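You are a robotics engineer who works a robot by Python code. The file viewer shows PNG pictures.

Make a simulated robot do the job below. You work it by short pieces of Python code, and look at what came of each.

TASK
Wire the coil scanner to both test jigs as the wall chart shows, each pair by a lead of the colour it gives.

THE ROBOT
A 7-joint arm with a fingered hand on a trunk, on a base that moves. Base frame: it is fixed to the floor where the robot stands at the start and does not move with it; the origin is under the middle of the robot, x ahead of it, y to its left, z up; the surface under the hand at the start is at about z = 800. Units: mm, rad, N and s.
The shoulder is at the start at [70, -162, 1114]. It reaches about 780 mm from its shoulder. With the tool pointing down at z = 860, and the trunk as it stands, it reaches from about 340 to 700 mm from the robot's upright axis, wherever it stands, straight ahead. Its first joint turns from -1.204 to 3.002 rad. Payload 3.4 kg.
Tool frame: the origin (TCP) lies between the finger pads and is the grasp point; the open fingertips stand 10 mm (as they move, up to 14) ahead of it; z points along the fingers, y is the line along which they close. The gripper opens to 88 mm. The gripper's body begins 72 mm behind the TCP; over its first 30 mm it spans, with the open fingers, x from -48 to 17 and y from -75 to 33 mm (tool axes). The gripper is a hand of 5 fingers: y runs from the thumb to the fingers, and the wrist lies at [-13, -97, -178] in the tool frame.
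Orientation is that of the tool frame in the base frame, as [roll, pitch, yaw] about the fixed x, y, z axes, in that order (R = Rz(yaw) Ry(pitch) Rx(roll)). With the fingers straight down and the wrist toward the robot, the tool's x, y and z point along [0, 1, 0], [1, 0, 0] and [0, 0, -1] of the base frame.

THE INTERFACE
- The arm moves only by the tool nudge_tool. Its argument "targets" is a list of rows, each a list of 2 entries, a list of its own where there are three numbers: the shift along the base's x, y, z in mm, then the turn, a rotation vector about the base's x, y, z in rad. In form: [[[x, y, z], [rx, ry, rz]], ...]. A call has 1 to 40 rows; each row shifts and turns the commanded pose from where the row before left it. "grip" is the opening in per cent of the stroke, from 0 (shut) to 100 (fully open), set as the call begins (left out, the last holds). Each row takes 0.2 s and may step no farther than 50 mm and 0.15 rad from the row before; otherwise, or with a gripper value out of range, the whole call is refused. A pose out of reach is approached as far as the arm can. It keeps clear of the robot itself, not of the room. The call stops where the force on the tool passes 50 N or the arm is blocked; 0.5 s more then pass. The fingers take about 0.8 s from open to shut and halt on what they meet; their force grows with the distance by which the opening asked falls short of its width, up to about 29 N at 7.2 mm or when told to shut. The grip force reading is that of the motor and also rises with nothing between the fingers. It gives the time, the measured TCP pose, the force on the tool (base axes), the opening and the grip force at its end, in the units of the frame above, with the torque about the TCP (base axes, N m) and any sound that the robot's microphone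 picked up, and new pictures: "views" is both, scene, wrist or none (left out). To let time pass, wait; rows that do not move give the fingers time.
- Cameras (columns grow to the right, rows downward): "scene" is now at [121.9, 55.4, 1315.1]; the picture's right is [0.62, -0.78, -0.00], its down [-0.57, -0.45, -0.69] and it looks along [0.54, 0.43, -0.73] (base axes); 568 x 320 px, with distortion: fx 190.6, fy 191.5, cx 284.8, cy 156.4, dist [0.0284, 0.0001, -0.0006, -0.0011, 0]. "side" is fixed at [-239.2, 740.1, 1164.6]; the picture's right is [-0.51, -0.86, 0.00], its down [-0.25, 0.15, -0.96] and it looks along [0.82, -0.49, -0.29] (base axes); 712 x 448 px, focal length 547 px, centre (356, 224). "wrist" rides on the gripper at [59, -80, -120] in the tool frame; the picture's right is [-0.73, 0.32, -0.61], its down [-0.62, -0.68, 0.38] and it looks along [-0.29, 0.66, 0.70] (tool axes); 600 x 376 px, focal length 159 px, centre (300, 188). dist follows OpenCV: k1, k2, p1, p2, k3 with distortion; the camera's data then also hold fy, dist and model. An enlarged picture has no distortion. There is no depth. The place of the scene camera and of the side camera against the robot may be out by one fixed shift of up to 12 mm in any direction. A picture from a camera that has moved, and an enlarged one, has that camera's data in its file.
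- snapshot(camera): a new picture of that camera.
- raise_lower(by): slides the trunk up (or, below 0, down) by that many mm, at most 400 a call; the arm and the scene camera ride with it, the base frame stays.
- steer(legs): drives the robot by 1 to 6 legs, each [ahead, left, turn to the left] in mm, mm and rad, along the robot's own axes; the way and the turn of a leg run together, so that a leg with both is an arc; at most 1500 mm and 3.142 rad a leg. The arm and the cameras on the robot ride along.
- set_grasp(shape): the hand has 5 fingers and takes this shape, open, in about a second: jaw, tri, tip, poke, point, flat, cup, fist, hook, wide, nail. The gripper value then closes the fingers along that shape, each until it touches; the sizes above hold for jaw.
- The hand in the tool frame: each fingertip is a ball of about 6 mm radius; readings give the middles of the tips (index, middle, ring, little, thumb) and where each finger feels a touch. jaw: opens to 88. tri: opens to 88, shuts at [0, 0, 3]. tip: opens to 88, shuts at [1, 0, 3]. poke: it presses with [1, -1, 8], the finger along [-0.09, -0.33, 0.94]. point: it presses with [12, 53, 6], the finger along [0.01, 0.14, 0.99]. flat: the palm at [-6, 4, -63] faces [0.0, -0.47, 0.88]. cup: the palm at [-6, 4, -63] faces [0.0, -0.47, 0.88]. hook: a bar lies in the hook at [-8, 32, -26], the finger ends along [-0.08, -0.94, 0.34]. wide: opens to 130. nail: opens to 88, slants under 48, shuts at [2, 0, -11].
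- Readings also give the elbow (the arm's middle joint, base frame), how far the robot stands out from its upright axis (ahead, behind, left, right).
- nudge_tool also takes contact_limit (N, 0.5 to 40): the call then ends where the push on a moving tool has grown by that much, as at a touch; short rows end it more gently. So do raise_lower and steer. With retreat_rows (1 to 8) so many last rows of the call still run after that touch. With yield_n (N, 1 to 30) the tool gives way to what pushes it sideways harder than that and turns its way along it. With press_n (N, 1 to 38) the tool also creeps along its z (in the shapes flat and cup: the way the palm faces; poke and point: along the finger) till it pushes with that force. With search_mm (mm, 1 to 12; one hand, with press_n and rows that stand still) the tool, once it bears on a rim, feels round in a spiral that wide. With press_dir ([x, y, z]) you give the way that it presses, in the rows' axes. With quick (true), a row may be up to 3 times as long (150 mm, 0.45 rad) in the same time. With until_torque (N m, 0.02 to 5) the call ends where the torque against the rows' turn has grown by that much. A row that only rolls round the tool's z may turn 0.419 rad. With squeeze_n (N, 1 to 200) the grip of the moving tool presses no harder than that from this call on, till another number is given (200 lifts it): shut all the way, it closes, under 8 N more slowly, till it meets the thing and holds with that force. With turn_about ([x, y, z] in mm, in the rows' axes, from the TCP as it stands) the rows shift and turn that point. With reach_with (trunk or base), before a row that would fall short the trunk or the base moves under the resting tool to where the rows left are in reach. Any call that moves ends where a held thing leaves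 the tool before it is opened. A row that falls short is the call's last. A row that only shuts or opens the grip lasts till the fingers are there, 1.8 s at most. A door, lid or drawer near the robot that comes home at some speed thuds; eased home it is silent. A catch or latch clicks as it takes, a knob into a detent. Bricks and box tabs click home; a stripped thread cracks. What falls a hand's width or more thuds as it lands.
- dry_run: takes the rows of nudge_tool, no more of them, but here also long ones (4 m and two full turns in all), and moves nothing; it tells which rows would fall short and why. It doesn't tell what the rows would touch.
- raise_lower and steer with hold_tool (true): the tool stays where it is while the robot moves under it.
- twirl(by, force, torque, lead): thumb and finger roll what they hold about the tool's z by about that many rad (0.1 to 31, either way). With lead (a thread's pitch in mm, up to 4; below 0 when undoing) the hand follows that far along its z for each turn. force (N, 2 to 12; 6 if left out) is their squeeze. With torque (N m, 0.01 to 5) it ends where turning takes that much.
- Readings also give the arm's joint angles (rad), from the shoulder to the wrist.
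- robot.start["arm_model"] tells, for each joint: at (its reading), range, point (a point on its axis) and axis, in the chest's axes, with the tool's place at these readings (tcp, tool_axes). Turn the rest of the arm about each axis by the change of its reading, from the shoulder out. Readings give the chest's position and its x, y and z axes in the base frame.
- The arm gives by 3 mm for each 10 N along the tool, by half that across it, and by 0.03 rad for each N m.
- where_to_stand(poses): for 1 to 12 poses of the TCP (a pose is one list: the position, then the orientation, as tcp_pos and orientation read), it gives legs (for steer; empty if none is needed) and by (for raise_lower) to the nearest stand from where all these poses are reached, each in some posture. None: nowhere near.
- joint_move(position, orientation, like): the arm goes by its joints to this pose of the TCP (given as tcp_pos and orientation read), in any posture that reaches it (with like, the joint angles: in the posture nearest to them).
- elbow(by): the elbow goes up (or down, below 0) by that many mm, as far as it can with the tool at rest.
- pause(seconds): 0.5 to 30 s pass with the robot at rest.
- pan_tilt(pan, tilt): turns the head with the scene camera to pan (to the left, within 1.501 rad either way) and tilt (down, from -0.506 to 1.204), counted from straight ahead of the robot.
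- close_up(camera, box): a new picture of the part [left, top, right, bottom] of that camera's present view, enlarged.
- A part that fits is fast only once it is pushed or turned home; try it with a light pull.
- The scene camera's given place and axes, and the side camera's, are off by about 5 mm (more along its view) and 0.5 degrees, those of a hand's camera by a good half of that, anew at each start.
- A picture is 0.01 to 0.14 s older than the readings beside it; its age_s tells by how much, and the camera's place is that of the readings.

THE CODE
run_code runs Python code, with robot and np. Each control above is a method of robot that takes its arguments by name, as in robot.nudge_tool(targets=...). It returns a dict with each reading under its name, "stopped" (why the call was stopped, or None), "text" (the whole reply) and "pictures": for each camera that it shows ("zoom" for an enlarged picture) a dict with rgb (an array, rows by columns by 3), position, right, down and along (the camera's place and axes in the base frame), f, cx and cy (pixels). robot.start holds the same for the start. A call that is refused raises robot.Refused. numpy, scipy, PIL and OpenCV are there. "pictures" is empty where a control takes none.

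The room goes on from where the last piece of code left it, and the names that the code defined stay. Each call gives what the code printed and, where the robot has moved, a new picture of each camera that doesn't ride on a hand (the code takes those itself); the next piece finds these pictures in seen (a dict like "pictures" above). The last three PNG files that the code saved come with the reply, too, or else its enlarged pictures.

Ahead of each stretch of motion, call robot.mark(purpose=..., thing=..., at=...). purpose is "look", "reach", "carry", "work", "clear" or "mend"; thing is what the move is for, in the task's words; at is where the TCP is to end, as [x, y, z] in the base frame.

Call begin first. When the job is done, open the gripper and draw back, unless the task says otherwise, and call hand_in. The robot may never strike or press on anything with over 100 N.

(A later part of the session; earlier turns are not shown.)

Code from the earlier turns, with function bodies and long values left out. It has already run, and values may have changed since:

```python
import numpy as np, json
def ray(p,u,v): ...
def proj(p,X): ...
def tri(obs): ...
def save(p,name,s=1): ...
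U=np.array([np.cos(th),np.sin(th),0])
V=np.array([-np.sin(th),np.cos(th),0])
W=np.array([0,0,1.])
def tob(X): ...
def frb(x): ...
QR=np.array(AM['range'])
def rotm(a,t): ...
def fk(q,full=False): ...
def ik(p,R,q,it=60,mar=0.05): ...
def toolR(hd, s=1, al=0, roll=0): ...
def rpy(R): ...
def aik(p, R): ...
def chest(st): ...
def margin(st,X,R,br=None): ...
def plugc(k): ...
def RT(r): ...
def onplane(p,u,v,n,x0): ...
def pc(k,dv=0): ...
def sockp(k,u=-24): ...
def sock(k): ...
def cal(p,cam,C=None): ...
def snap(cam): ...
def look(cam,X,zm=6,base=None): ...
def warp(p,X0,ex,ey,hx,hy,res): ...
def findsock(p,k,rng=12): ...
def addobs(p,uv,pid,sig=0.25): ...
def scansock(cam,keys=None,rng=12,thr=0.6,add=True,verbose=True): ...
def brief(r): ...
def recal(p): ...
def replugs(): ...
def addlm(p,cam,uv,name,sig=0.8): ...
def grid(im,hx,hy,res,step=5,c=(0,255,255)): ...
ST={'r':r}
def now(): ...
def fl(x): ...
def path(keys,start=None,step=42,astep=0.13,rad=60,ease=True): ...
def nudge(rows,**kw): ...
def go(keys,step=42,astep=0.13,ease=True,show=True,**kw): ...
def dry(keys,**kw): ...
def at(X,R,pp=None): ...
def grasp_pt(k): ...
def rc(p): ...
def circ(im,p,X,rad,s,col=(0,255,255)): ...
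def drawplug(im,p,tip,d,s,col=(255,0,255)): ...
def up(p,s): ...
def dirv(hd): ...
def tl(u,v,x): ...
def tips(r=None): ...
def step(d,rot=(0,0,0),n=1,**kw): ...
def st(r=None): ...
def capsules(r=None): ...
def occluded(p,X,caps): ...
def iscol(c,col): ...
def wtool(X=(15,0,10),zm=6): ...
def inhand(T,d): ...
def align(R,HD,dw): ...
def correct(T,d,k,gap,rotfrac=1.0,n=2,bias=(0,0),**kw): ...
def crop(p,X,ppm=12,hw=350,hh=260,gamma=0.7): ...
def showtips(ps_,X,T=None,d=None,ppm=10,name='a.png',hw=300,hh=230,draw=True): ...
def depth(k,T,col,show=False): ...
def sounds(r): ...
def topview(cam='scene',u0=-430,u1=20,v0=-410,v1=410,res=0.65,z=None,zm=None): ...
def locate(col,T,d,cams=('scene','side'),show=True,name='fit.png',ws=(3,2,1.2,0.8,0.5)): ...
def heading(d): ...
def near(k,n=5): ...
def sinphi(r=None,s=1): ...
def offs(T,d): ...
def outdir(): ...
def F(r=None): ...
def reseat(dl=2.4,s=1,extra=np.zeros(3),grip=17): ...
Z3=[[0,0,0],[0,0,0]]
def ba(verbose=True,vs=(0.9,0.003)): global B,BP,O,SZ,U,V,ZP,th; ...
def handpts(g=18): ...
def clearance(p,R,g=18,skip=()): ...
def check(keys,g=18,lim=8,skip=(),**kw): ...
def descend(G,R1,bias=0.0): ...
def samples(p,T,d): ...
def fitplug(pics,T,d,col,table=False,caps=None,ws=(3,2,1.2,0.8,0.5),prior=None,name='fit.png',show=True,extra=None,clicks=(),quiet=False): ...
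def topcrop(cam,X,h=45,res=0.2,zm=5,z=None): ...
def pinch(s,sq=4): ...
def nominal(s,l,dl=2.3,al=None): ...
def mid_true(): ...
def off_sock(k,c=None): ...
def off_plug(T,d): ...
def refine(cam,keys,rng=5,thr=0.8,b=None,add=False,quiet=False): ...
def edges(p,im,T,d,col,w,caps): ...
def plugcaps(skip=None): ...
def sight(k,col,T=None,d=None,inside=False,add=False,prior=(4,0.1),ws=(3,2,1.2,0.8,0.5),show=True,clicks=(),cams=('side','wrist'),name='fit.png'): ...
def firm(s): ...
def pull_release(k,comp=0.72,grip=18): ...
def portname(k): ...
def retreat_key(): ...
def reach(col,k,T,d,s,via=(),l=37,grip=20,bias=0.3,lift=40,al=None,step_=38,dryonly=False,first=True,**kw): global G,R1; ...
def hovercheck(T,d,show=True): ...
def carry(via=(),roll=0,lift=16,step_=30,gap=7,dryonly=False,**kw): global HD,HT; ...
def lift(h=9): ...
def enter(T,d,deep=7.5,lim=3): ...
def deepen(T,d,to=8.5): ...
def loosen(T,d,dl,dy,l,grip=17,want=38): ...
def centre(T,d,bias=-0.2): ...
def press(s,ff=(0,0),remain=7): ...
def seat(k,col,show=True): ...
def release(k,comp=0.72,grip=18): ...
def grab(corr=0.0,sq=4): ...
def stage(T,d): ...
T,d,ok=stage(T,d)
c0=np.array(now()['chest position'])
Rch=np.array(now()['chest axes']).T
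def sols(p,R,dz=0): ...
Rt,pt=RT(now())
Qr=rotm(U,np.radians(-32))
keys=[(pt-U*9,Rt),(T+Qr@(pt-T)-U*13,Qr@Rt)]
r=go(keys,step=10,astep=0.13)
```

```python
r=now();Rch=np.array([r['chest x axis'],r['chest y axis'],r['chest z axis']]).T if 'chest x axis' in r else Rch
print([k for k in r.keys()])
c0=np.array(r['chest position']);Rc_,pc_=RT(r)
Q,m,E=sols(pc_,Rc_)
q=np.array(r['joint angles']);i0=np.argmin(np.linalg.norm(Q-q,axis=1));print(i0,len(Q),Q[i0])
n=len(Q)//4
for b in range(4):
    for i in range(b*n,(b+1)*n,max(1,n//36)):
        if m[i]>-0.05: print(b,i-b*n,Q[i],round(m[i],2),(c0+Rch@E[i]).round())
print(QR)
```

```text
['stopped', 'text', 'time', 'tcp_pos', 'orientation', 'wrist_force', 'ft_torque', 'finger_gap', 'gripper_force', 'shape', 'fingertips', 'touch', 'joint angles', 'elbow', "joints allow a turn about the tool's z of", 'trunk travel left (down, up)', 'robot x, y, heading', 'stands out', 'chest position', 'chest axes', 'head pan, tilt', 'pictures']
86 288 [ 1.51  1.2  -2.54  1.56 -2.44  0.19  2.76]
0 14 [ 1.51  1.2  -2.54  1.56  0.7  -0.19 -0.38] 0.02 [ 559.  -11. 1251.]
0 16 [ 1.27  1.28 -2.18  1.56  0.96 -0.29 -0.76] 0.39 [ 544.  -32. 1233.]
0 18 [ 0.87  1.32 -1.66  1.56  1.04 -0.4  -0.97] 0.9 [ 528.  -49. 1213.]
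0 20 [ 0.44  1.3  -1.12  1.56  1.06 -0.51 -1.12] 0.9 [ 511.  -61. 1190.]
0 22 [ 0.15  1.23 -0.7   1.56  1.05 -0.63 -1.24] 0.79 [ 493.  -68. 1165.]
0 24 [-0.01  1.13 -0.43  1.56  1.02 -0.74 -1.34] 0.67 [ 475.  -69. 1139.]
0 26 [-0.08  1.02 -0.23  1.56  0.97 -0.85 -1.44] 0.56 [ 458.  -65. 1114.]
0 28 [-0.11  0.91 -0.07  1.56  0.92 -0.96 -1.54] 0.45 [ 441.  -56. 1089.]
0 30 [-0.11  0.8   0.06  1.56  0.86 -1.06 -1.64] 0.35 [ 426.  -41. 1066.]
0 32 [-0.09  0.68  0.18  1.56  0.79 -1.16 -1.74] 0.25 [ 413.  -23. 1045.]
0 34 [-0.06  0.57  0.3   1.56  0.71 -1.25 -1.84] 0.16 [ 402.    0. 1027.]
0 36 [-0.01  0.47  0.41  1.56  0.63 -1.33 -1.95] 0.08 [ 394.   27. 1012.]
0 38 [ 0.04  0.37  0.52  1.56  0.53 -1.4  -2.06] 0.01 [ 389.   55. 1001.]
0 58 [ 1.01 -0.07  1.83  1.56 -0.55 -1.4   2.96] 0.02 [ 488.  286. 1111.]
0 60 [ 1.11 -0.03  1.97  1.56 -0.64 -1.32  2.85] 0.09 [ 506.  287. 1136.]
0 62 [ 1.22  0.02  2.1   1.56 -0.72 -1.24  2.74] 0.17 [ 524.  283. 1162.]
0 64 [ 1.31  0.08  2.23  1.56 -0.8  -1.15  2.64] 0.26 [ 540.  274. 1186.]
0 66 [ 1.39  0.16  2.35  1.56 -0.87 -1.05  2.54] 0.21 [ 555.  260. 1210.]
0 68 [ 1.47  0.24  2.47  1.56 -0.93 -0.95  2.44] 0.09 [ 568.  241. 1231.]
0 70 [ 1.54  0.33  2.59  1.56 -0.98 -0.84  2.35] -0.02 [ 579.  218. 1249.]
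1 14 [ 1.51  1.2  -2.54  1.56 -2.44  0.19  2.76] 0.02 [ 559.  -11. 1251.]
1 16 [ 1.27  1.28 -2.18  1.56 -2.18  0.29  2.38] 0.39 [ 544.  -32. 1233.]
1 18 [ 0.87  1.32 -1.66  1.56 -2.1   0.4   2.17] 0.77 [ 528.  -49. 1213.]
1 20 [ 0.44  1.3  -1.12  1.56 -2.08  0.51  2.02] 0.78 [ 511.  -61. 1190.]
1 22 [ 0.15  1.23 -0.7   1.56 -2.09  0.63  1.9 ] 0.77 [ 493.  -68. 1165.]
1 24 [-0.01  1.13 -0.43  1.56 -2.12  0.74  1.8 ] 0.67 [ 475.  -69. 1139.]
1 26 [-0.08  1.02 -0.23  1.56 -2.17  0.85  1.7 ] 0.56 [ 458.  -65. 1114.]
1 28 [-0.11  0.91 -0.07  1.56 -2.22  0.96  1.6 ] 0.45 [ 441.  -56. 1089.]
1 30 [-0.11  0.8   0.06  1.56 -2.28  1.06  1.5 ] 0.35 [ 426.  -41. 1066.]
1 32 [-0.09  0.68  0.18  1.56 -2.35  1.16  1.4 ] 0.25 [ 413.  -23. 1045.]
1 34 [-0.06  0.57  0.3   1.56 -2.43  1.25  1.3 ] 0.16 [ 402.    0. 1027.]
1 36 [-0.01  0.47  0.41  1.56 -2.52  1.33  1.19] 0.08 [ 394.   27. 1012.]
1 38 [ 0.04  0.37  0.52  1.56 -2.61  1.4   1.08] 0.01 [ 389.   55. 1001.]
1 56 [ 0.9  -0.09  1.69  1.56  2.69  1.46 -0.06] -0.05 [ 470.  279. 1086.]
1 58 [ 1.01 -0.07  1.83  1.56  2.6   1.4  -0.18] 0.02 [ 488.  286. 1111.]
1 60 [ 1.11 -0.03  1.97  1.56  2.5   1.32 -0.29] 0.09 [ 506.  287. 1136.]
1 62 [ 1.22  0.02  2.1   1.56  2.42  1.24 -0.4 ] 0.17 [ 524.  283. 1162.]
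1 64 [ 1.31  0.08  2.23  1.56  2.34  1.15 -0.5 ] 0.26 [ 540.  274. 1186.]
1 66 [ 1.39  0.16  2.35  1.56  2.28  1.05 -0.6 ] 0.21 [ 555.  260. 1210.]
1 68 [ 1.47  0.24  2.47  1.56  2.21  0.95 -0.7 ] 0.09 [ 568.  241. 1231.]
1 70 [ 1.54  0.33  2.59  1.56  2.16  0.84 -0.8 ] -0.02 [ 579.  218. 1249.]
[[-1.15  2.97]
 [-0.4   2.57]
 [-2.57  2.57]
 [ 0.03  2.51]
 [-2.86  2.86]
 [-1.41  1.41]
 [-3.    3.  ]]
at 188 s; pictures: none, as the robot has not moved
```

```python
for roll,du in [(-32,0),(-16,0),(0,0),(0,30)]:
    Q2=rotm(U,np.radians(roll+32));R2=Q2@Rc_;p2=(T-U*13)+Q2@(pc_-(T-U*13))+U*du
    Q,m,E=sols(p2,R2);n=len(Q)//4;print('roll',roll,du)
    for b in range(2):
        for i in range(b*n+16,b*n+34,3):
            print('  ',b,i-b*n,Q[i],round(m[i],2),(c0+Rch@E[i]).round())
```

```text
roll -32 0
   0 16 [ 1.27  1.28 -2.18  1.56  0.96 -0.29 -0.76] 0.39 [ 544.  -32. 1233.]
   0 19 [ 0.65  1.31 -1.38  1.56  1.06 -0.46 -1.05] 0.95 [ 520.  -56. 1201.]
   0 22 [ 0.15  1.23 -0.7   1.56  1.05 -0.63 -1.24] 0.79 [ 493.  -68. 1165.]
   0 25 [-0.05  1.08 -0.32  1.56  1.   -0.8  -1.39] 0.62 [ 466.  -68. 1127.]
   0 28 [-0.11  0.91 -0.07  1.56  0.92 -0.96 -1.54] 0.45 [ 441.  -56. 1089.]
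   0 31 [-0.1   0.74  0.12  1.56  0.82 -1.11 -1.69] 0.3 [ 419.  -33. 1055.]
   1 16 [ 1.27  1.28 -2.18  1.56 -2.18  0.29  2.38] 0.39 [ 544.  -32. 1233.]
   1 19 [ 0.65  1.31 -1.38  1.56 -2.08  0.46  2.09] 0.78 [ 520.  -56. 1201.]
   1 22 [ 0.15  1.23 -0.7   1.56 -2.09  0.63  1.9 ] 0.77 [ 493.  -68. 1165.]
   1 25 [-0.05  1.08 -0.32  1.56 -2.14  0.8   1.75] 0.62 [ 466.  -68. 1127.]
   1 28 [-0.11  0.91 -0.07  1.56 -2.22  0.96  1.6 ] 0.45 [ 441.  -56. 1089.]
   1 31 [-0.1   0.74  0.12  1.56 -2.32  1.11  1.45] 0.3 [ 419.  -33. 1055.]
roll -16 0
   0 16 [ 1.26  1.31 -2.24  1.42  3.08 -0.21 -2.78] -0.22 [ 539.  -42. 1234.]
   0 19 [ 0.61  1.35 -1.4   1.42  2.25 -0.29 -2.12] 0.62 [ 515.  -64. 1207.]
   0 22 [ 0.09  1.27 -0.68  1.42  1.85 -0.46 -1.89] 0.95 [ 490.  -77. 1175.]
   0 25 [-0.11  1.13 -0.29  1.42  1.61 -0.64 -1.83] 0.77 [ 466.  -78. 1140.]
   0 28 [-0.16  0.97 -0.03  1.42  1.43 -0.82 -1.85] 0.59 [ 443.  -69. 1105.]
   0 31 [-0.14  0.81  0.16  1.42  1.28 -1.   -1.89] 0.41 [ 425.  -50. 1072.]
   1 16 [ 1.26  1.31 -2.24  1.42 -0.06  0.21  0.36] 0.33 [ 539.  -42. 1234.]
   1 19 [ 0.61  1.35 -1.4   1.42 -0.9   0.29  1.03] 1.09 [ 515.  -64. 1207.]
   1 22 [ 0.09  1.27 -0.68  1.42 -1.3   0.46  1.25] 0.95 [ 490.  -77. 1175.]
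   1 25 [-0.11  1.13 -0.29  1.42 -1.53  0.64  1.31] 0.77 [ 466.  -78. 1140.]
   1 28 [-0.16  0.97 -0.03  1.42 -1.71  0.82  1.3 ] 0.59 [ 443.  -69. 1105.]
   1 31 [-0.14  0.81  0.16  1.42 -1.87  1.    1.25] 0.41 [ 425.  -50. 1072.]
roll 0 0
   0 16 [ 1.09  1.28 -2.16  1.19 -2.71 -0.63  3.14] -0.14 [ 537.  -38. 1216.]
   0 19 [ 0.61  1.31 -1.48  1.19  3.14 -0.59 -2.87] -0.28 [ 516.  -58. 1196.]
   0 22 [ 0.17  1.25 -0.83  1.19  2.71 -0.63 -2.6 ] 0.15 [ 494.  -70. 1171.]
   0 25 [-0.04  1.14 -0.41  1.19  2.34 -0.72 -2.4 ] 0.52 [ 473.  -74. 1143.]
   0 28 [-0.12  1.01 -0.12  1.19  2.04 -0.85 -2.27] 0.57 [ 454.  -68. 1114.]
   0 31 [-0.12  0.88  0.11  1.19  1.79 -1.   -2.2 ] 0.42 [ 438.  -55. 1086.]
   1 16 [ 1.09  1.28 -2.16  1.19  0.43  0.63 -0.  ] 0.4 [ 537.  -38. 1216.]
   1 19 [ 0.61  1.31 -1.48  1.19 -0.    0.59  0.27] 0.82 [ 516.  -58. 1196.]
   1 22 [ 0.17  1.25 -0.83  1.19 -0.43  0.63  0.54] 0.79 [ 494.  -70. 1171.]
   1 25 [-0.04  1.14 -0.41  1.19 -0.8   0.72  0.75] 0.69 [ 473.  -74. 1143.]
   1 28 [-0.12  1.01 -0.12  1.19 -1.1   0.85  0.87] 0.57 [ 454.  -68. 1114.]
   1 31 [-0.12  0.88  0.11  1.19 -1.35  1.    0.94] 0.42 [ 438.  -55. 1086.]
roll 0 30
   0 16 [ 1.08  1.19 -2.14  1.03 -2.76 -0.7  -3.04] -0.04 [ 546.  -17. 1204.]
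   0 19 [ 0.76  1.23 -1.61  1.03  3.14 -0.67 -2.83] -0.27 [ 530.  -34. 1186.]
   0 22 [ 0.43  1.2  -1.07  1.03  2.75 -0.7  -2.61] 0.11 [ 512.  -45. 1165.]
   0 25 [ 0.21  1.12 -0.63  1.03  2.4  -0.77 -2.44] 0.47 [ 495.  -49. 1141.]
   0 28 [ 0.1   1.01 -0.3   1.03  2.09 -0.88 -2.32] 0.53 [ 479.  -45. 1116.]
   0 31 [ 0.06  0.9  -0.04  1.03  1.83 -1.01 -2.26] 0.4 [ 466.  -33. 1091.]
   1 16 [ 1.08  1.19 -2.14  1.03  0.38  0.7   0.1 ] 0.42 [ 546.  -17. 1204.]
   1 19 [ 0.76  1.23 -1.61  1.03 -0.01  0.67  0.32] 0.74 [ 530.  -34. 1186.]
   1 22 [ 0.43  1.2  -1.07  1.03 -0.39  0.7   0.53] 0.71 [ 512.  -45. 1165.]
   1 25 [ 0.21  1.12 -0.63  1.03 -0.75  0.77  0.7 ] 0.64 [ 495.  -49. 1141.]
   1 28 [ 0.1   1.01 -0.3   1.03 -1.05  0.88  0.82] 0.53 [ 479.  -45. 1116.]
   1 31 [ 0.06  0.9  -0.04  1.03 -1.31  1.01  0.89] 0.4 [ 466.  -33. 1091.]
at 188 s; pictures: none, as the robot has not moved
```

```python
r=robot.elbow(by=-65);ST['r']=r;print(r['elbow'],r['joint angles'],r['finger_gap'],sinphi(s=-1),r['stopped'])
keys=[(pt-U*9.5,Rt)]
print(dry(keys+[(pt+U*22,Rt)],step=10,astep=0.13)[:400])
check(keys,g=10,lim=6,step=10,astep=0.13)
```

```text
[508.7, -59.2, 1186.1] [0.429, 1.292, -1.096, 1.573, -2.11, 0.525, 2.044] 4.4 [0.1, 0.5] None
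every row is in reach
fingertips at the last pose, as now bent (base frame): [[751.0, 144.0, 835.0], [738.0, 126.0, 880.0], [747.0, 128.0, 893.0], [753.0, 129.0, 902.0], [758.0, 125.0, 835.0]]
clear: {} | every row is in reach
at 190 s; pictures: scene, side
```

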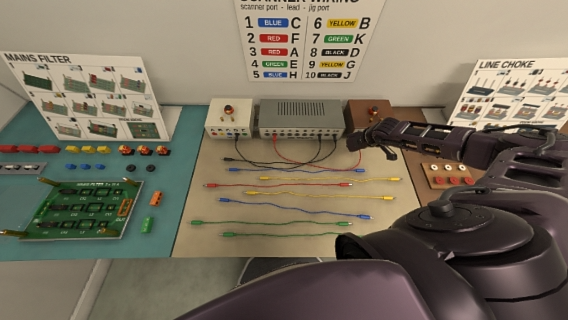

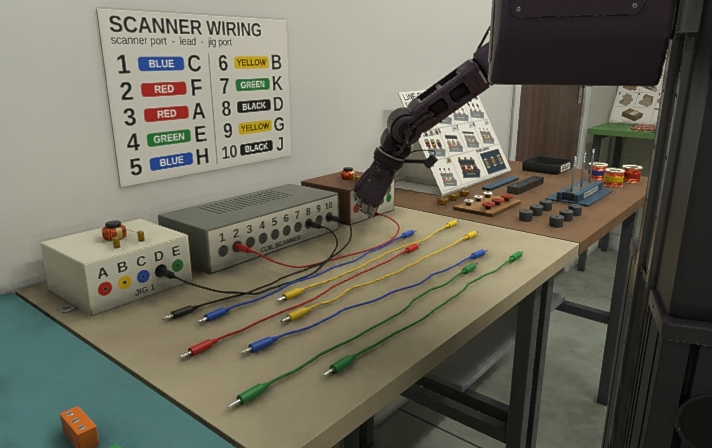

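```python
robot.mark(purpose='carry',thing='red lead, plug for F',at=fl(keys[-1][0]))
r=go(keys,step=10,astep=0.13);print(r['elbow'],sinphi(s=-1))
T,d=sight('F','r',T-U*9.5,d)
print(dry([(RT(now())[1]+U*34,RT(now())[0])],step=8)[:200])
```

```text
go 6 rows; err [-0.39  1.67 -1.2 ] [ 0.05  0.06 -0.03] F [-0.61 -1.17  0.5 ] gap 4.3 2.9 q [ 0.1   1.21 -0.68  1.19 -0.6   0.64  0.65] cz 1281.2 stop None
[486.3, -68.2, 1158.6] [2.1, 1.2]
wrist sockets G(0.8 0.1) H(0.8 0.2) corr [ 0.21 -0.71 -0.19] res 0.02
sight F: depth -6.56 dv 4.11 dz -2.56 hd 0.3 pitch 2.1 n [38, 21] res 0.08 sd [0.25 0.42 0.2 ] corr [-0.05 -0.78 -0.17] | tips to plug axis (out,y,l) (3.54, -0.09, 37.4)
every row is in reach
fingertips at the last pose, as now bent (base frame): [[754.0, 145.0, 835.0], [740.0, 127.0, 880.0], [749.0, 128.0, 893.0], [755.0, 130.0, 902.0], [760.0, 127.0, 835.0]]
at 192 s; pictures: scene, side, fit.png
```

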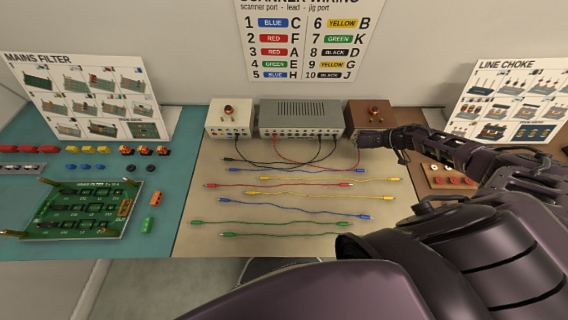

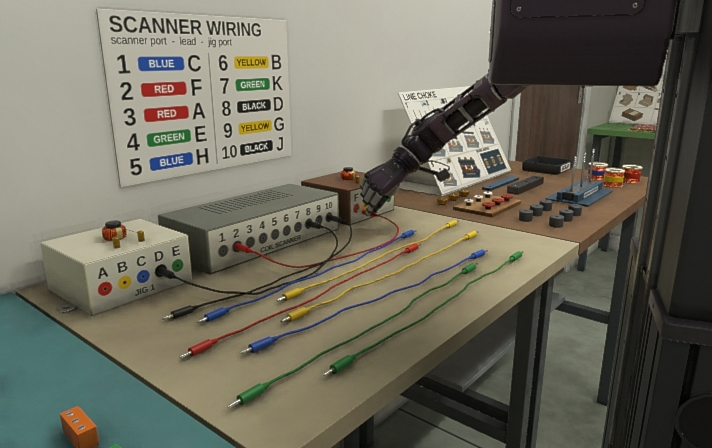

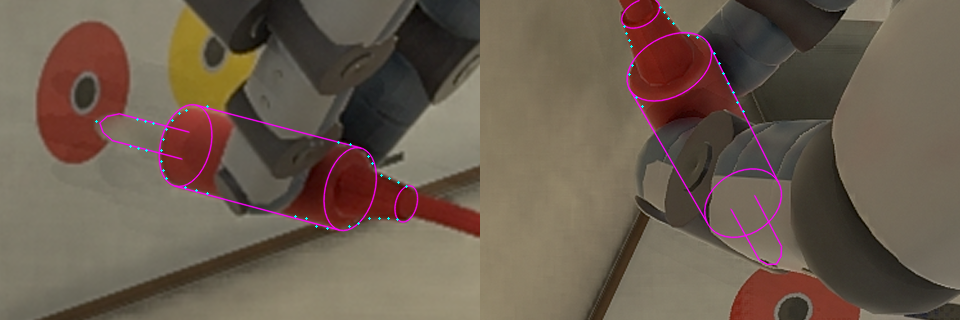

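```python
T,d,ok=stage(T,d)
print(now()['joint angles'])
```

```text
enter: depth by arm 7.2 F [-0.98 -0.41  0.3 ] gap 4.7 2.8 [2.1, 2.7] 
wrist sockets G(0.5 -1.1) H(0.5 -1.0) J(0.5 -1.0) corr [ 0.1  -0.47  0.96] res 0.02
sight F: depth 4.77 dv 0.02 dz 0.27 hd 2.1 pitch 4.0 n [41, 21] res 0.13 sd [0.21 0.18 0.14] corr [ 0.12 -0.46  1.12] | tips to plug axis (out,y,l) (6.05, -1.19, 34.4)
deepen: F [-2.15 -0.43  0.4 ] dist 10.9 4.9 [2.3, 2.7]
loose: gap 18.2 F [-0.19  0.38 -0.2 ]
wrist sockets G(-0.5 0.7) H(-0.6 0.7) J(-0.5 0.6) corr [-0.16  0.48 -0.58] res 0.06
sight F: depth 7.20 dv 0.06 dz 0.41 hd 0.8 pitch 5.6 n [23, 20] res 0.19 sd [0.32 0.19 0.18] corr [-0.21  0.48 -0.51] | tips to plug axis (out,y,l) (1.74, -2.15, 33.9)
to socket axis [-1.14 -1.69 26.76]
[0.225, 1.166, -0.728, 1.073, -0.672, 0.737, 0.709]
at 195 s; pictures: scene, side, fit.png
```

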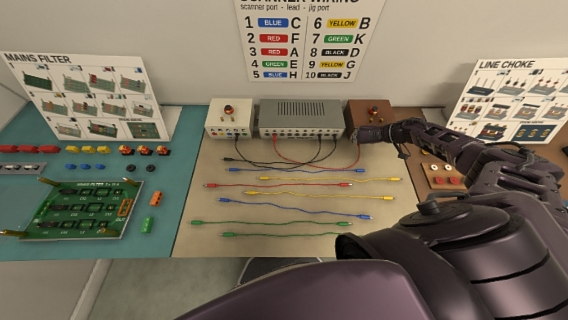

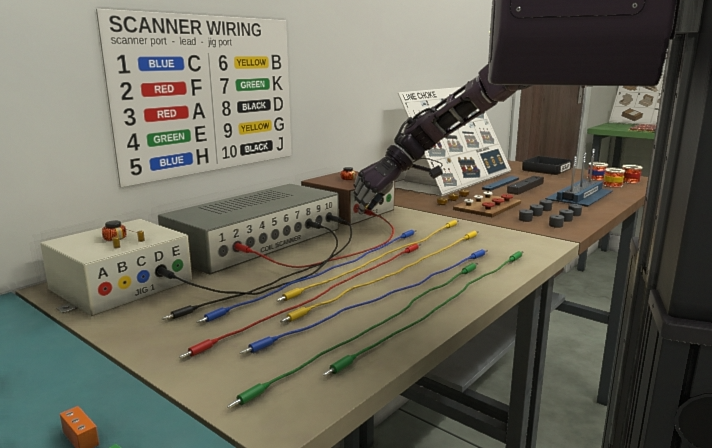

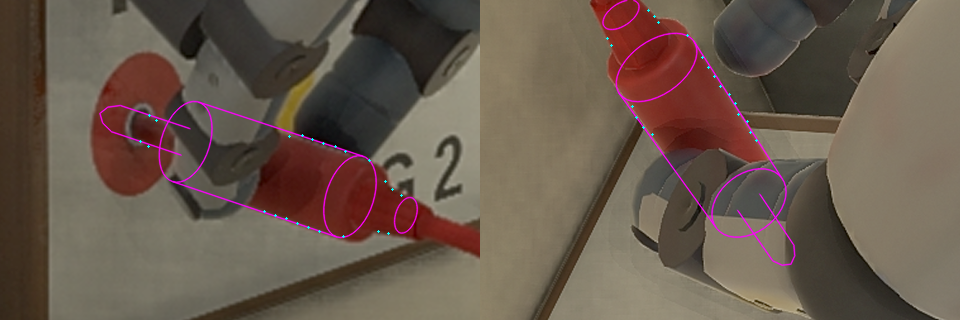

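```python
T,d=sight('F','r',T-d*2.7,d,prior=(3,0.08),inside=True)
print(np.array(off_sock('F')[:3]),tob(mid_true()),[tob(x) for x in tips()])
```

```text
wrist sockets G(-0.5 0.7) H(-0.6 0.7) J(-0.5 0.6) corr [-0.17  0.48 -0.58] res 0.06
sight F: depth 4.35 dv -0.14 dz 0.40 hd 0.4 pitch 6.0 n [32, 30] res 0.10 sd [0.22 0.19 0.16] corr [-0.24  0.48 -0.42] | tips to plug axis (out,y,l) (1.77, -2.06, 31.1)
[-1.05 -1.69 26.79] [ -26.79 -223.3   835.76] [array([ -26.85, -209.73,  836.51]), array([ -26.63, -238.16,  836.54])]
at 195 s; pictures: fit.png
```

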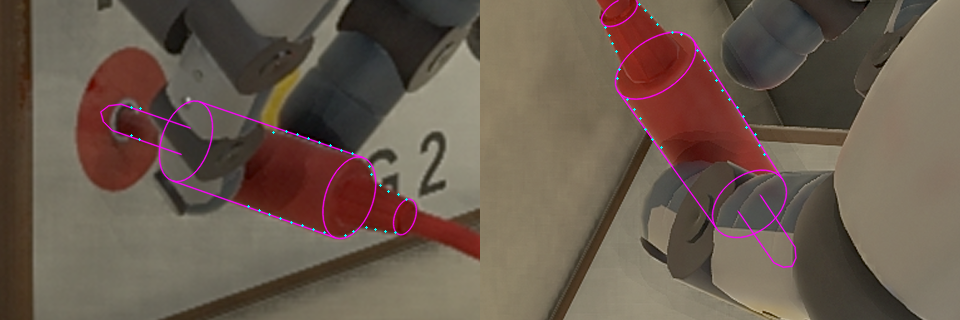

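```python
dl,dy,l=off_plug(T,d);yv=off_sock('F')[3]
o=outdir()*(dl+0.2)+yv*dy*0.9-d*6
r=nudge([[fl(o),[0,0,0]]]);print(off_plug(T,d))
r=nudge([Z3],grip=0,squeeze_n=5);f=np.array(r['fingertips']);print('dist',np.linalg.norm(f[0]-f[4]),sinphi(s=-1),F(),r['gripper_force'])
T,d=sight('F','r',T,d,prior=(3,0.08),inside=True);print(np.array(off_sock('F')[:3]))
```

```text
(-0.85, -0.05, 39.0)
dist 20.81682012219926 [0.1, 0.6] [ 1.04 -0.04 -0.4 ] 4.7
wrist sockets G(-0.9 0.2) H(-0.9 0.2) J(-0.8 0.2) corr [-0.18  0.86 -0.07] res 0.02
sight F: depth 3.78 dv -0.00 dz 0.24 hd 1.9 pitch 5.8 n [41, 23] res 0.07 sd [0.16 0.16 0.11] corr [-0.27  0.85 -0.09] | tips to plug axis (out,y,l) (-0.26, -1.07, 37.3)
[-3.76  0.17 33.3 ]
at 197 s; pictures: scene, side, fit.png
```

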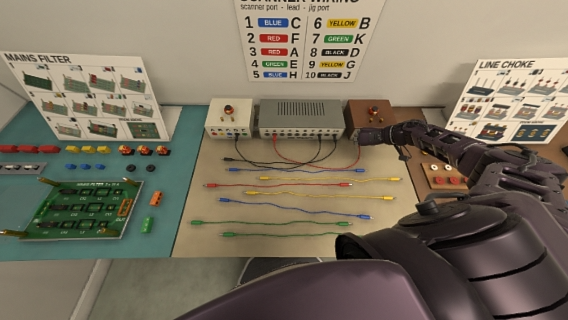

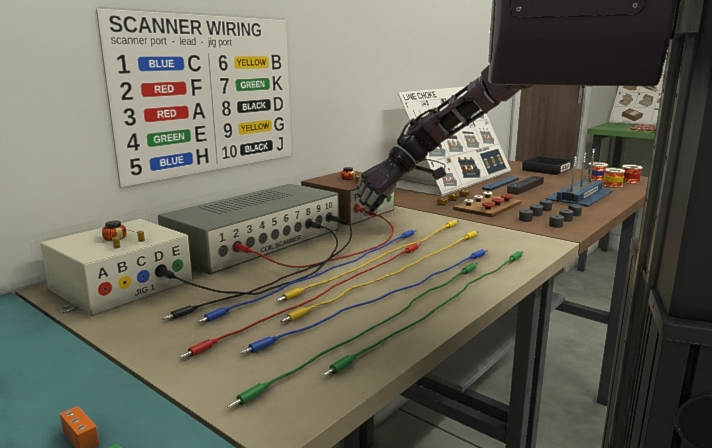

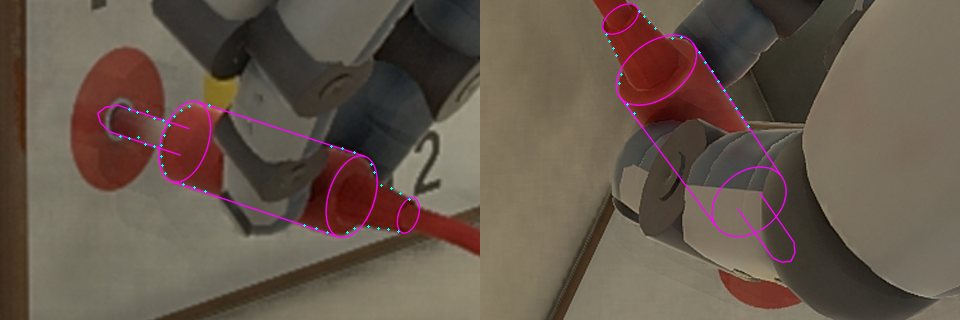

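```python
def press(s,ff=(0,0),remain=7):
    tot=np.zeros(3);seq=[(remain+3.5,9,3 if remain<9 else 4),(4,4,1),(2.5,2,1),(2.5,1,1),(2,1,1),(2,1,1)]
    for i,(du,df,n) in enumerate(seq):
        f=F() if i else np.zeros(3)
        lat=np.array(ff)*df+np.clip(f[1:]*0.45,-2,2)*(np.abs(f[1:])>1.2);dd=np.r_[du,lat];tot+=dd
        r=step(dd,n=n);snapd=bool(sounds(r));fi=np.array(r['fingertips']);dist=np.linalg.norm(fi[0]-fi[4])
        print(' push',F(),sounds(r),'u %.1f'%tob(sum(tips())/2)[0],sinphi(s=s),'dist %.1f'%dist)
        if snapd or F()[0]<-23 or dist<14.5: break
    if snapd and F()[0]>-11 and dist>14.5:
        du=np.clip((13+F()[0])*0.6+1.0,2,4.5);r=step([du,*(np.array(ff)*2)]);tot+=np.r_[du,np.array(ff)*2];print(' home',F(),'u %.1f'%tob(sum(tips())/2)[0])
    ST['lat']=tot[1:];return snapd
robot.mark(purpose='work',thing='red lead, plug into F',at=fl(np.array(now()['tcp_pos'])+U*13+W*3.4))
r=step([1.0,-0.3,3.3])
ok=firm(-1);print(np.array(off_sock('F')[:3]))
if ok: ok=press(-1,ff=(-0.17,0.05),remain=11)
print(ok)
```

```text
firm [0.2, 2.3] [0.7, 1.1] [0.6, 1.3] F [-0.73 -0.28  0.1 ] [-1.42  0.48 -0.5 ] dist 17.4 gap 4.5 12.3
[-0.26  0.13 33.59]
 push [-1.76  1.02  4.7 ] [] u -24.5 [None, None] dist 9.1
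False
at 201 s; pictures: scene, side
```

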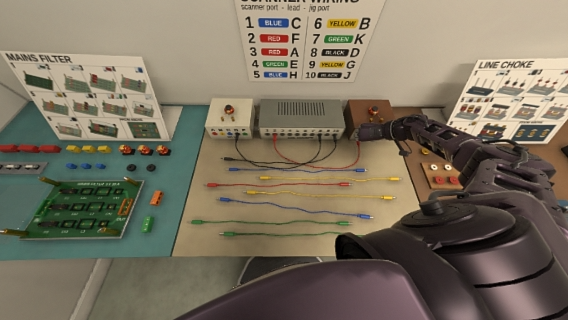

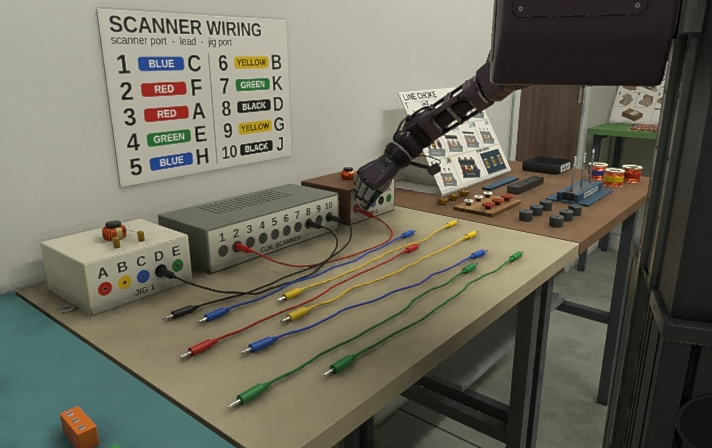

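```python
print(now()['text'])
T,d=sight('F','r',sock('F')+U*7,U,prior=(3,0.08),inside=True);print(np.array(off_sock('F')[:3]))
```

```text
time: 201.4
tcp_pos: [746.0, 126.8, 841.4]
orientation: [3.128, 0.512, -2.776]
wrist_force: [-2.0, 0.4, 4.7]
ft_torque: [0.04, 0.05, 0.04]
finger_gap: 4.4
gripper_force: 4.9
shape: tip
fingertips: [[2.2, 4.6, 1.4], [-6.8, -2.8, -44.2], [-21.2, -6.6, -50.9], [-31.3, -6.8, -54.8], [3.2, -4.3, -0.2]]
joint angles: [0.278, 1.147, -0.742, 1.011, -0.696, 0.789, 0.719]
elbow: [502.1, -44.2, 1148.8]
joints allow a turn about the tool's z of: [6.283, -3.316]
trunk travel left (down, up): [-767.0, 173.0]
robot x, y, heading: [126.1, 211.0, 0.674]
stands out: [457.0, 261.0, 261.0, 585.0]
chest position: [126.5, 210.0, 1280.4]
chest axes: [[0.779, 0.627, 0.0012], [-0.627, 0.779, 0.0013], [-0.0002, -0.0018, 1.0]]
head pan, tilt: [-0.353, 1.051]
wrist sockets G(0.8 -1.3) H(0.9 -1.2) J(0.9 -1.1) corr [-0.22 -0.9   1.41] res 0.05
sight F: depth 4.57 dv -0.02 dz 0.66 hd 2.1 pitch 12.9 n [49, 2] res 0.09 sd [0.18 0.18 0.13] corr [-0.3  -0.91  1.5 ] | tips to plug axis (out,y,l) (8.43, 0.53, 24.8)
[ 3.57  1.47 21.49]
at 201 s; pictures: fit.png
```

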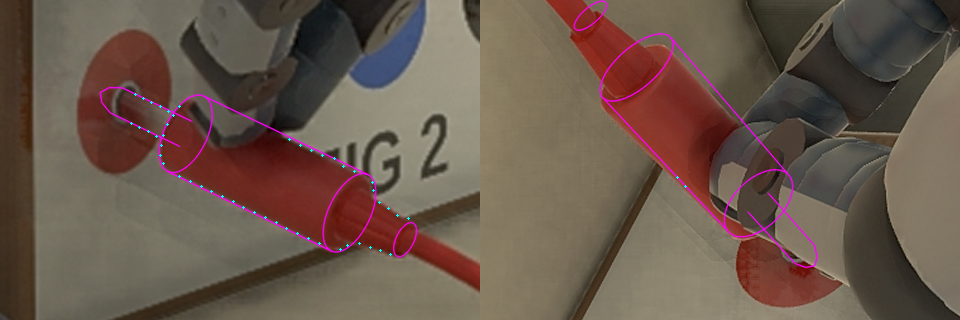

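```python
robot.mark(purpose='mend',thing='red lead, plug into F',at=fl(np.array(now()['tcp_pos'])-U*13-W*4))
r=nudge([[fl(-U*1.0+W*0.5),[0,0,0]],Z3,[fl(-U*6-W*2+V*0.5),[0,0,0]],[fl(-U*6-W*2+V*0.5),[0,0,0]]],grip=19);print(F(),r['finger_gap'])
T,d=sight('F','r',sock('F')+U*4.3,dirv(0)*np.cos(0.11)+W*np.sin(0.11),prior=(3,0.1),inside=True);print(np.array(off_sock('F')[:3]))
```

```text
[-0.19  0.7  -0.2 ] 17.2
wrist sockets G(-1.1 -0.8) H(-0.9 -0.8) J(-0.7 -0.7) corr [-0.88  0.74  1.28] res 0.05
sight F: depth 4.66 dv -0.02 dz 0.30 hd 1.5 pitch 4.8 n [37, 28] res 0.07 sd [0.18 0.16 0.13] corr [-1.09  0.7   1.36] | tips to plug axis (out,y,l) (0.2, -0.68, 35.2)
[-2.4   0.28 30.48]
at 203 s; pictures: scene, side, fit.png
```

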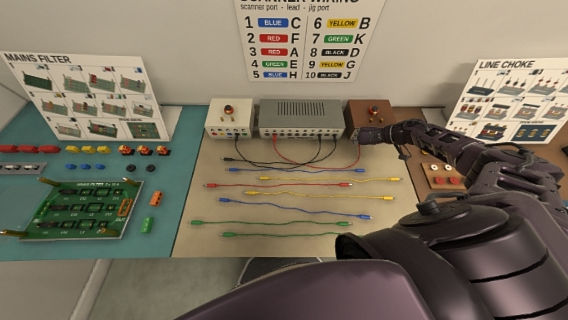

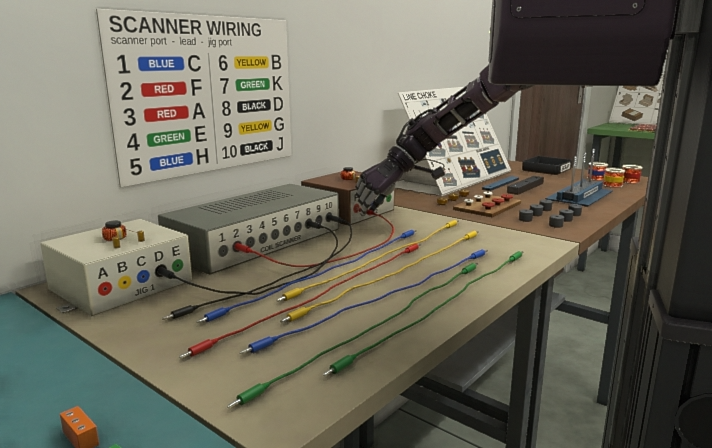

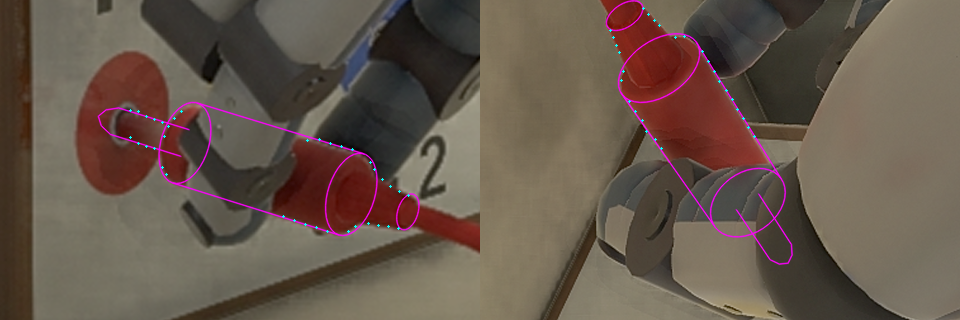

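```python
def pd():
    f=np.array(now()['fingertips']);return round(float(np.linalg.norm(f[0]-f[4])),1)
yv=off_sock('F')[3]
robot.mark(purpose='work',thing='red lead, plug into F',at=fl(np.array(now()['tcp_pos'])+U*10+W*1.5))
r=nudge([[fl(outdir()*1.3+yv*-0.4-d*2),[0,0,0]]]);print(off_plug(T,d))
r=nudge([Z3],grip=0,squeeze_n=5);print('dist',pd(),sinphi(s=-1),F(),r['gripper_force'])
r=nudge([[fl(U*1.5+W*1.6),[0,0,0]]],squeeze_n=10);print('dist',pd(),sinphi(s=-1),F(),r['gripper_force'])
T,d=sight('F','r',T,d,prior=(3,0.08),inside=True);print(np.array(off_sock('F')[:3]))
```

```text
(-0.28, -0.96, 38.1)
dist 18.8 [-0.1, 0.1] [-0.   -0.63 -0.7 ] 5.3
dist 17.8 [-1.1, -2.1] [-0.89 -0.44  0.4 ] 4.4
wrist sockets G(0.6 0.5) H(0.7 0.6) J(0.8 0.6) corr [-0.41 -0.77 -0.23] res 0.04
sight F: depth 4.65 dv -0.01 dz 0.25 hd 2.5 pitch -0.1 n [32, 20] res 0.08 sd [0.2  0.18 0.15] corr [-0.48 -0.77 -0.18] | tips to plug axis (out,y,l) (-3.61, 0.88, 37.2)
[-3.27  2.49 32.49]
at 205 s; pictures: scene, side, fit.png
```

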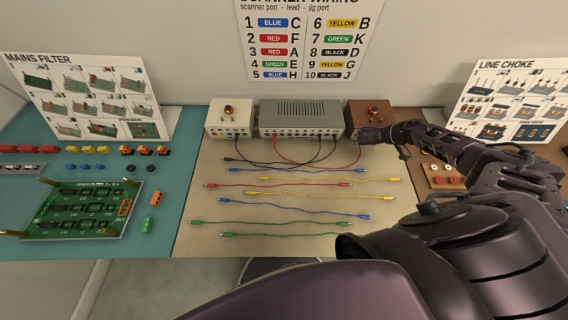

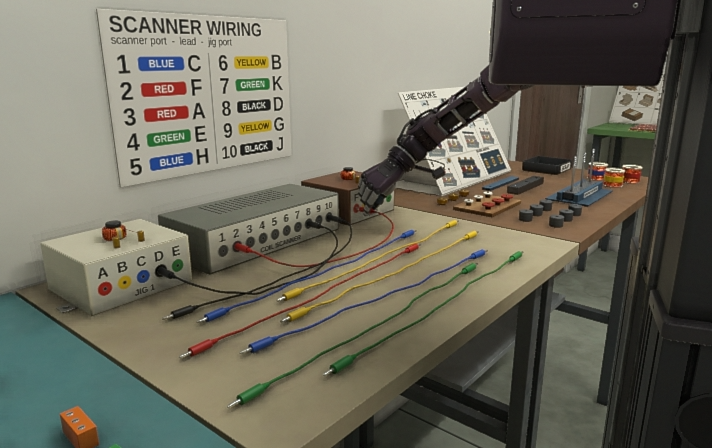

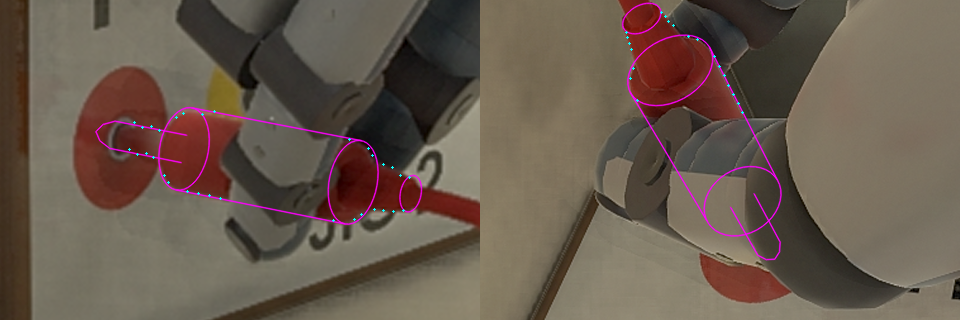

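```python
r=step([5.5,0.4,0.3],n=2);print('dist',pd(),sinphi(s=-1),F(),r['gripper_force'])
T,d=sight('F','r',T+U*2,d,prior=(3,0.08),inside=True);print(np.array(off_sock('F')[:3]))
```

```text
dist 16.6 [-1.4, -0.4] [-3.25  0.68 -1.  ] 10.0
wrist sockets G(1.0 -0.5) H(0.9 -0.4) J(0.8 -0.4) corr [ 0.48 -0.83  0.23] res 0.02
sight F: depth 9.49 dv 0.24 dz -0.24 hd 1.2 pitch -2.3 n [23, 20] res 0.08 sd [0.21 0.2  0.18] corr [ 0.55 -0.83  0.11] | tips to plug axis (out,y,l) (-3.44, 1.18, 36.1)
[-2.22  1.7  26.66]
at 206 s; pictures: scene, side, fit.png
```

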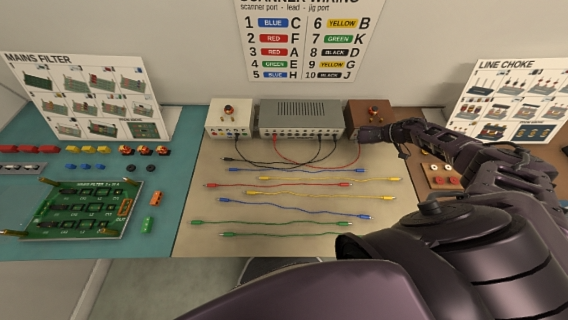

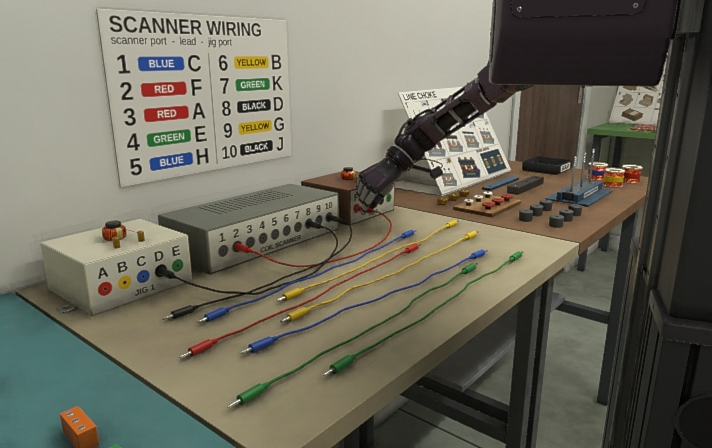

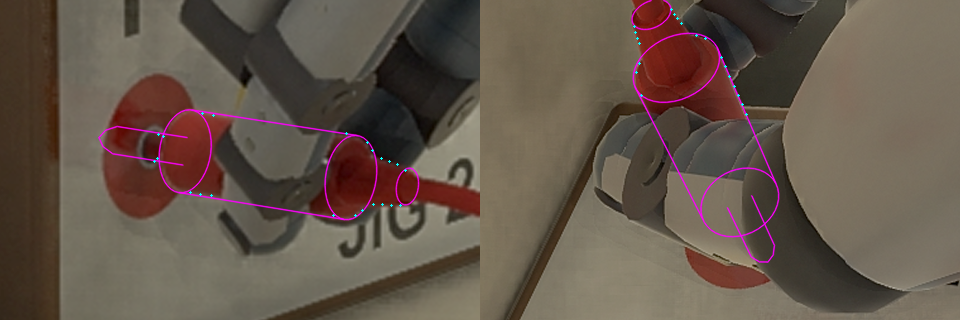

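```python
r=nudge([Z3],squeeze_n=16);print('dist',pd(),sinphi(s=-1),F(),r['gripper_force'])
if pd()>14.5 and abs(F()[2])<3.5:
    r=nudge([Z3],squeeze_n=27);print('dist',pd(),sinphi(s=-1),F(),r['gripper_force'])
T,d=sight('F','r',T,d,prior=(3,0.08),inside=True);print(np.array(off_sock('F')[:3]))
```

```text
dist 15.2 [-1.5, -1.5] [-2.79 -1.06 -0.8 ] 16.0
dist 7.8 [-5.4, -5.2] [ -2.75  -0.33 -10.6 ] 27.3
wrist sockets G(-0.9 -0.4) H(-0.8 -0.3) J(-0.7 -0.2) corr [-0.4   0.72  0.58] res 0.04
sight F: depth 9.54 dv 0.05 dz -0.68 hd 0.1 pitch -5.7 n [20, 16] res 0.12 sd [0.27 0.21 0.2 ] corr [-0.34  0.73  0.58] | tips to plug axis (out,y,l) (-9.51, 1.25, 33.7)
[-6.86  1.25 24.9 ]
at 207 s; pictures: scene, side, fit.png
```

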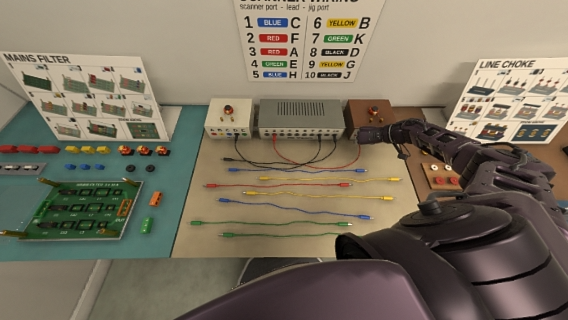

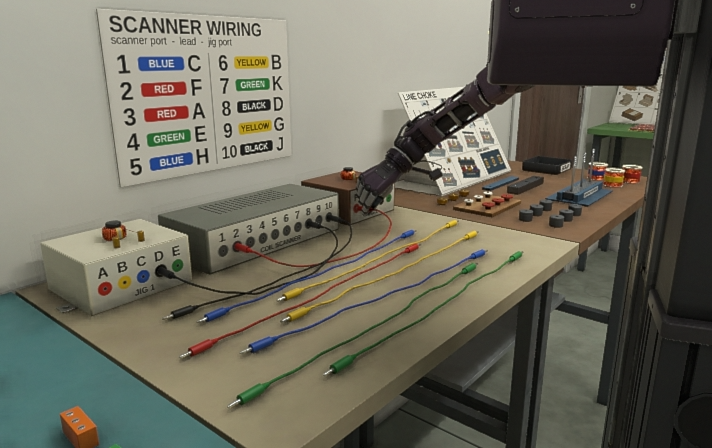

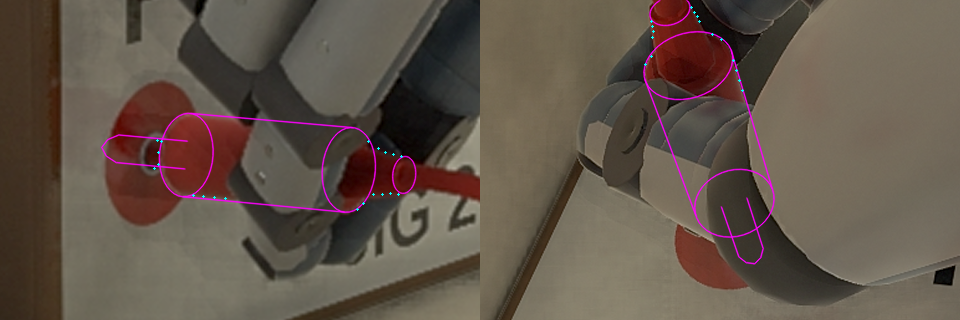

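```python
r=nudge([Z3,[fl(-U*2.0+W*1.0),[0,0,0]],[fl(-U*2+W*1.2+V*-0.8),[0,0,0]]],grip=17);print(F(),r['finger_gap'])
T,d=sight('F','r',T,U,prior=(3,0.08),inside=True);print(np.array(off_sock('F')[:3]))
```

```text
[ 0.57  0.44 -2.  ] 15.7
wrist sockets G(-1.1 0.0) H(-1.2 0.1) J(-1.2 0.1) corr [ 0.14  1.19 -0.12] res 0.02
sight F: depth 9.55 dv 0.18 dz -0.52 hd 0.8 pitch -4.2 n [24, 20] res 0.15 sd [0.26 0.21 0.18] corr [ 0.26  1.21 -0.17] | tips to plug axis (out,y,l) (-4.37, -0.14, 37.3)
[-2.14  0.15 27.99]
at 210 s; pictures: scene, side, fit.png
```

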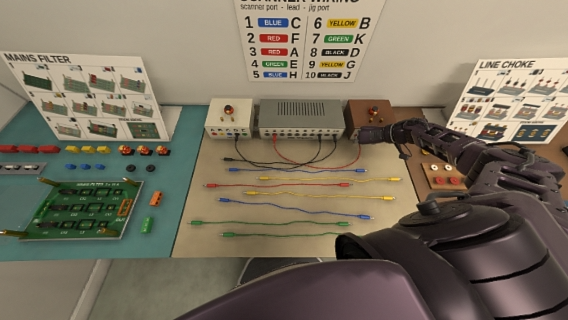

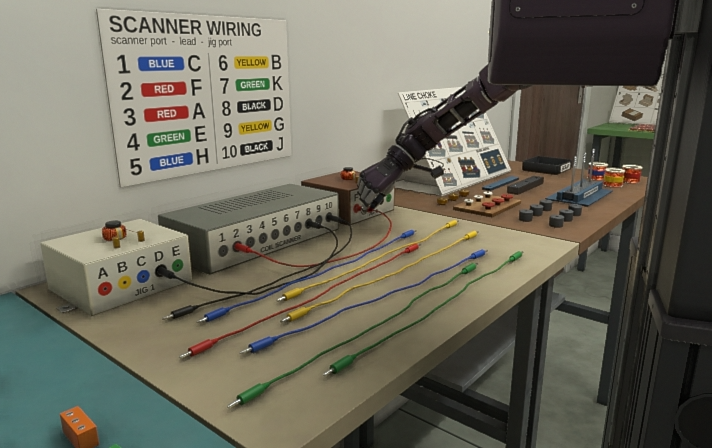

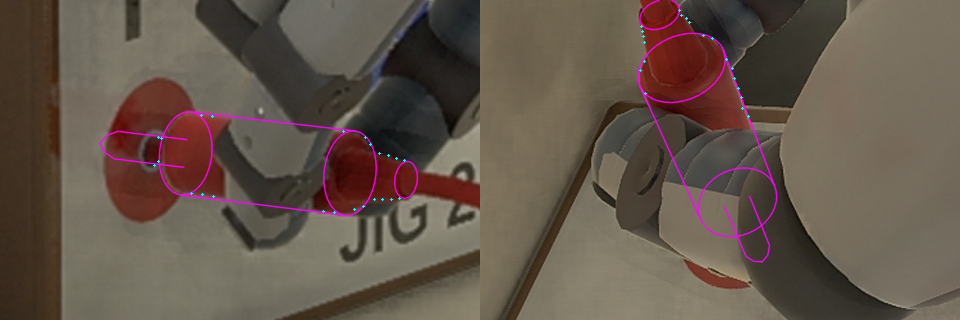

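```python
centre(T,d,0.4)
r=nudge([Z3],grip=0,squeeze_n=7.5);print('dist',pd(),sinphi(s=-1),F(),r['gripper_force'])
T,d=sight('F','r',T,d,prior=(3,0.08),inside=True);print(np.array(off_sock('F')[:3]))
```

```text
centred by -3.1 out, -0.1 y
dist 20.5 [0.5, 1.0] [-0.35 -0.41 -1.5 ] 3.2
wrist sockets G(-0.1 -0.3) H(-0.3 -0.2) J(-0.4 -0.2) corr [ 0.63  0.4  -0.12] res 0.02
sight F: depth 9.47 dv 0.24 dz -0.66 hd 1.2 pitch -5.4 n [24, 19] res 0.13 sd [0.26 0.21 0.18] corr [ 0.75  0.42 -0.17] | tips to plug axis (out,y,l) (-2.05, -0.22, 38.8)
[ 0.97  0.34 29.3 ]
at 211 s; pictures: scene, side, fit.png
```

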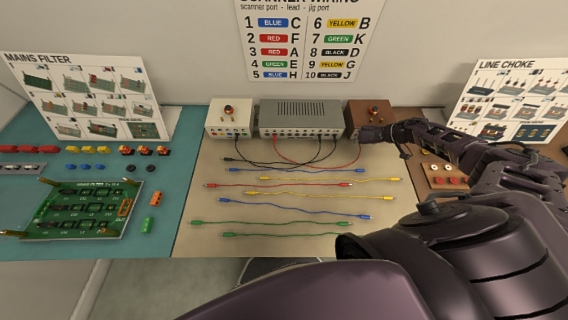

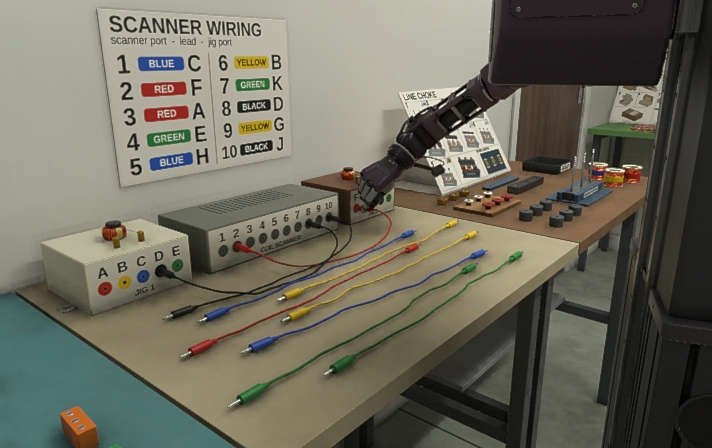

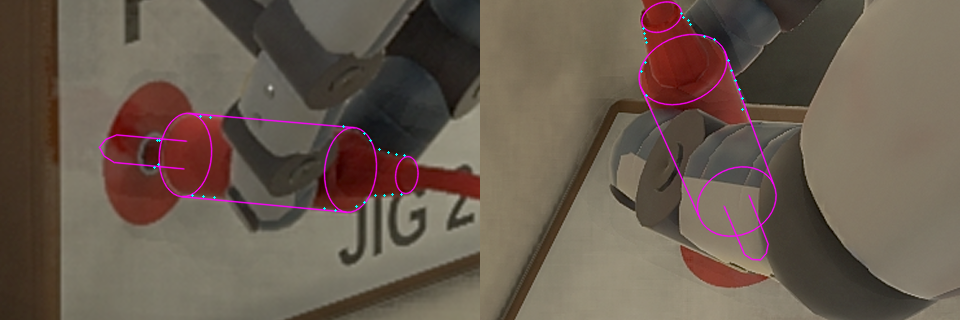

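```python
r=nudge([[fl(-W*1.8),[0,0,0]]],squeeze_n=12);print('dist',pd(),sinphi(s=-1),F(),r['gripper_force'])
r=nudge([Z3],squeeze_n=18);print('dist',pd(),sinphi(s=-1),F(),r['gripper_force'])
T,d=sight('F','r',T,d,prior=(3,0.08),inside=True);print(np.array(off_sock('F')[:3]))
```

```text
dist 21.1 [-0.1, 0.2] [ 0.63 -0.   -1.3 ] 5.9
dist 19.7 [0.2, -0.4] [-0.35  0.22  0.3 ] 7.9
wrist sockets G(0.1 0.7) H(0.0 0.7) J(-0.1 0.7) corr [ 0.43  0.07 -0.91] res 0.03
sight F: depth 9.47 dv 0.22 dz -0.43 hd 1.3 pitch -3.7 n [23, 18] res 0.11 sd [0.26 0.2  0.18] corr [ 0.54  0.09 -0.96] | tips to plug axis (out,y,l) (-1.35, -0.63, 37.7)
[ 0.67 -0.   28.2 ]
at 213 s; pictures: scene, side, fit.png
```

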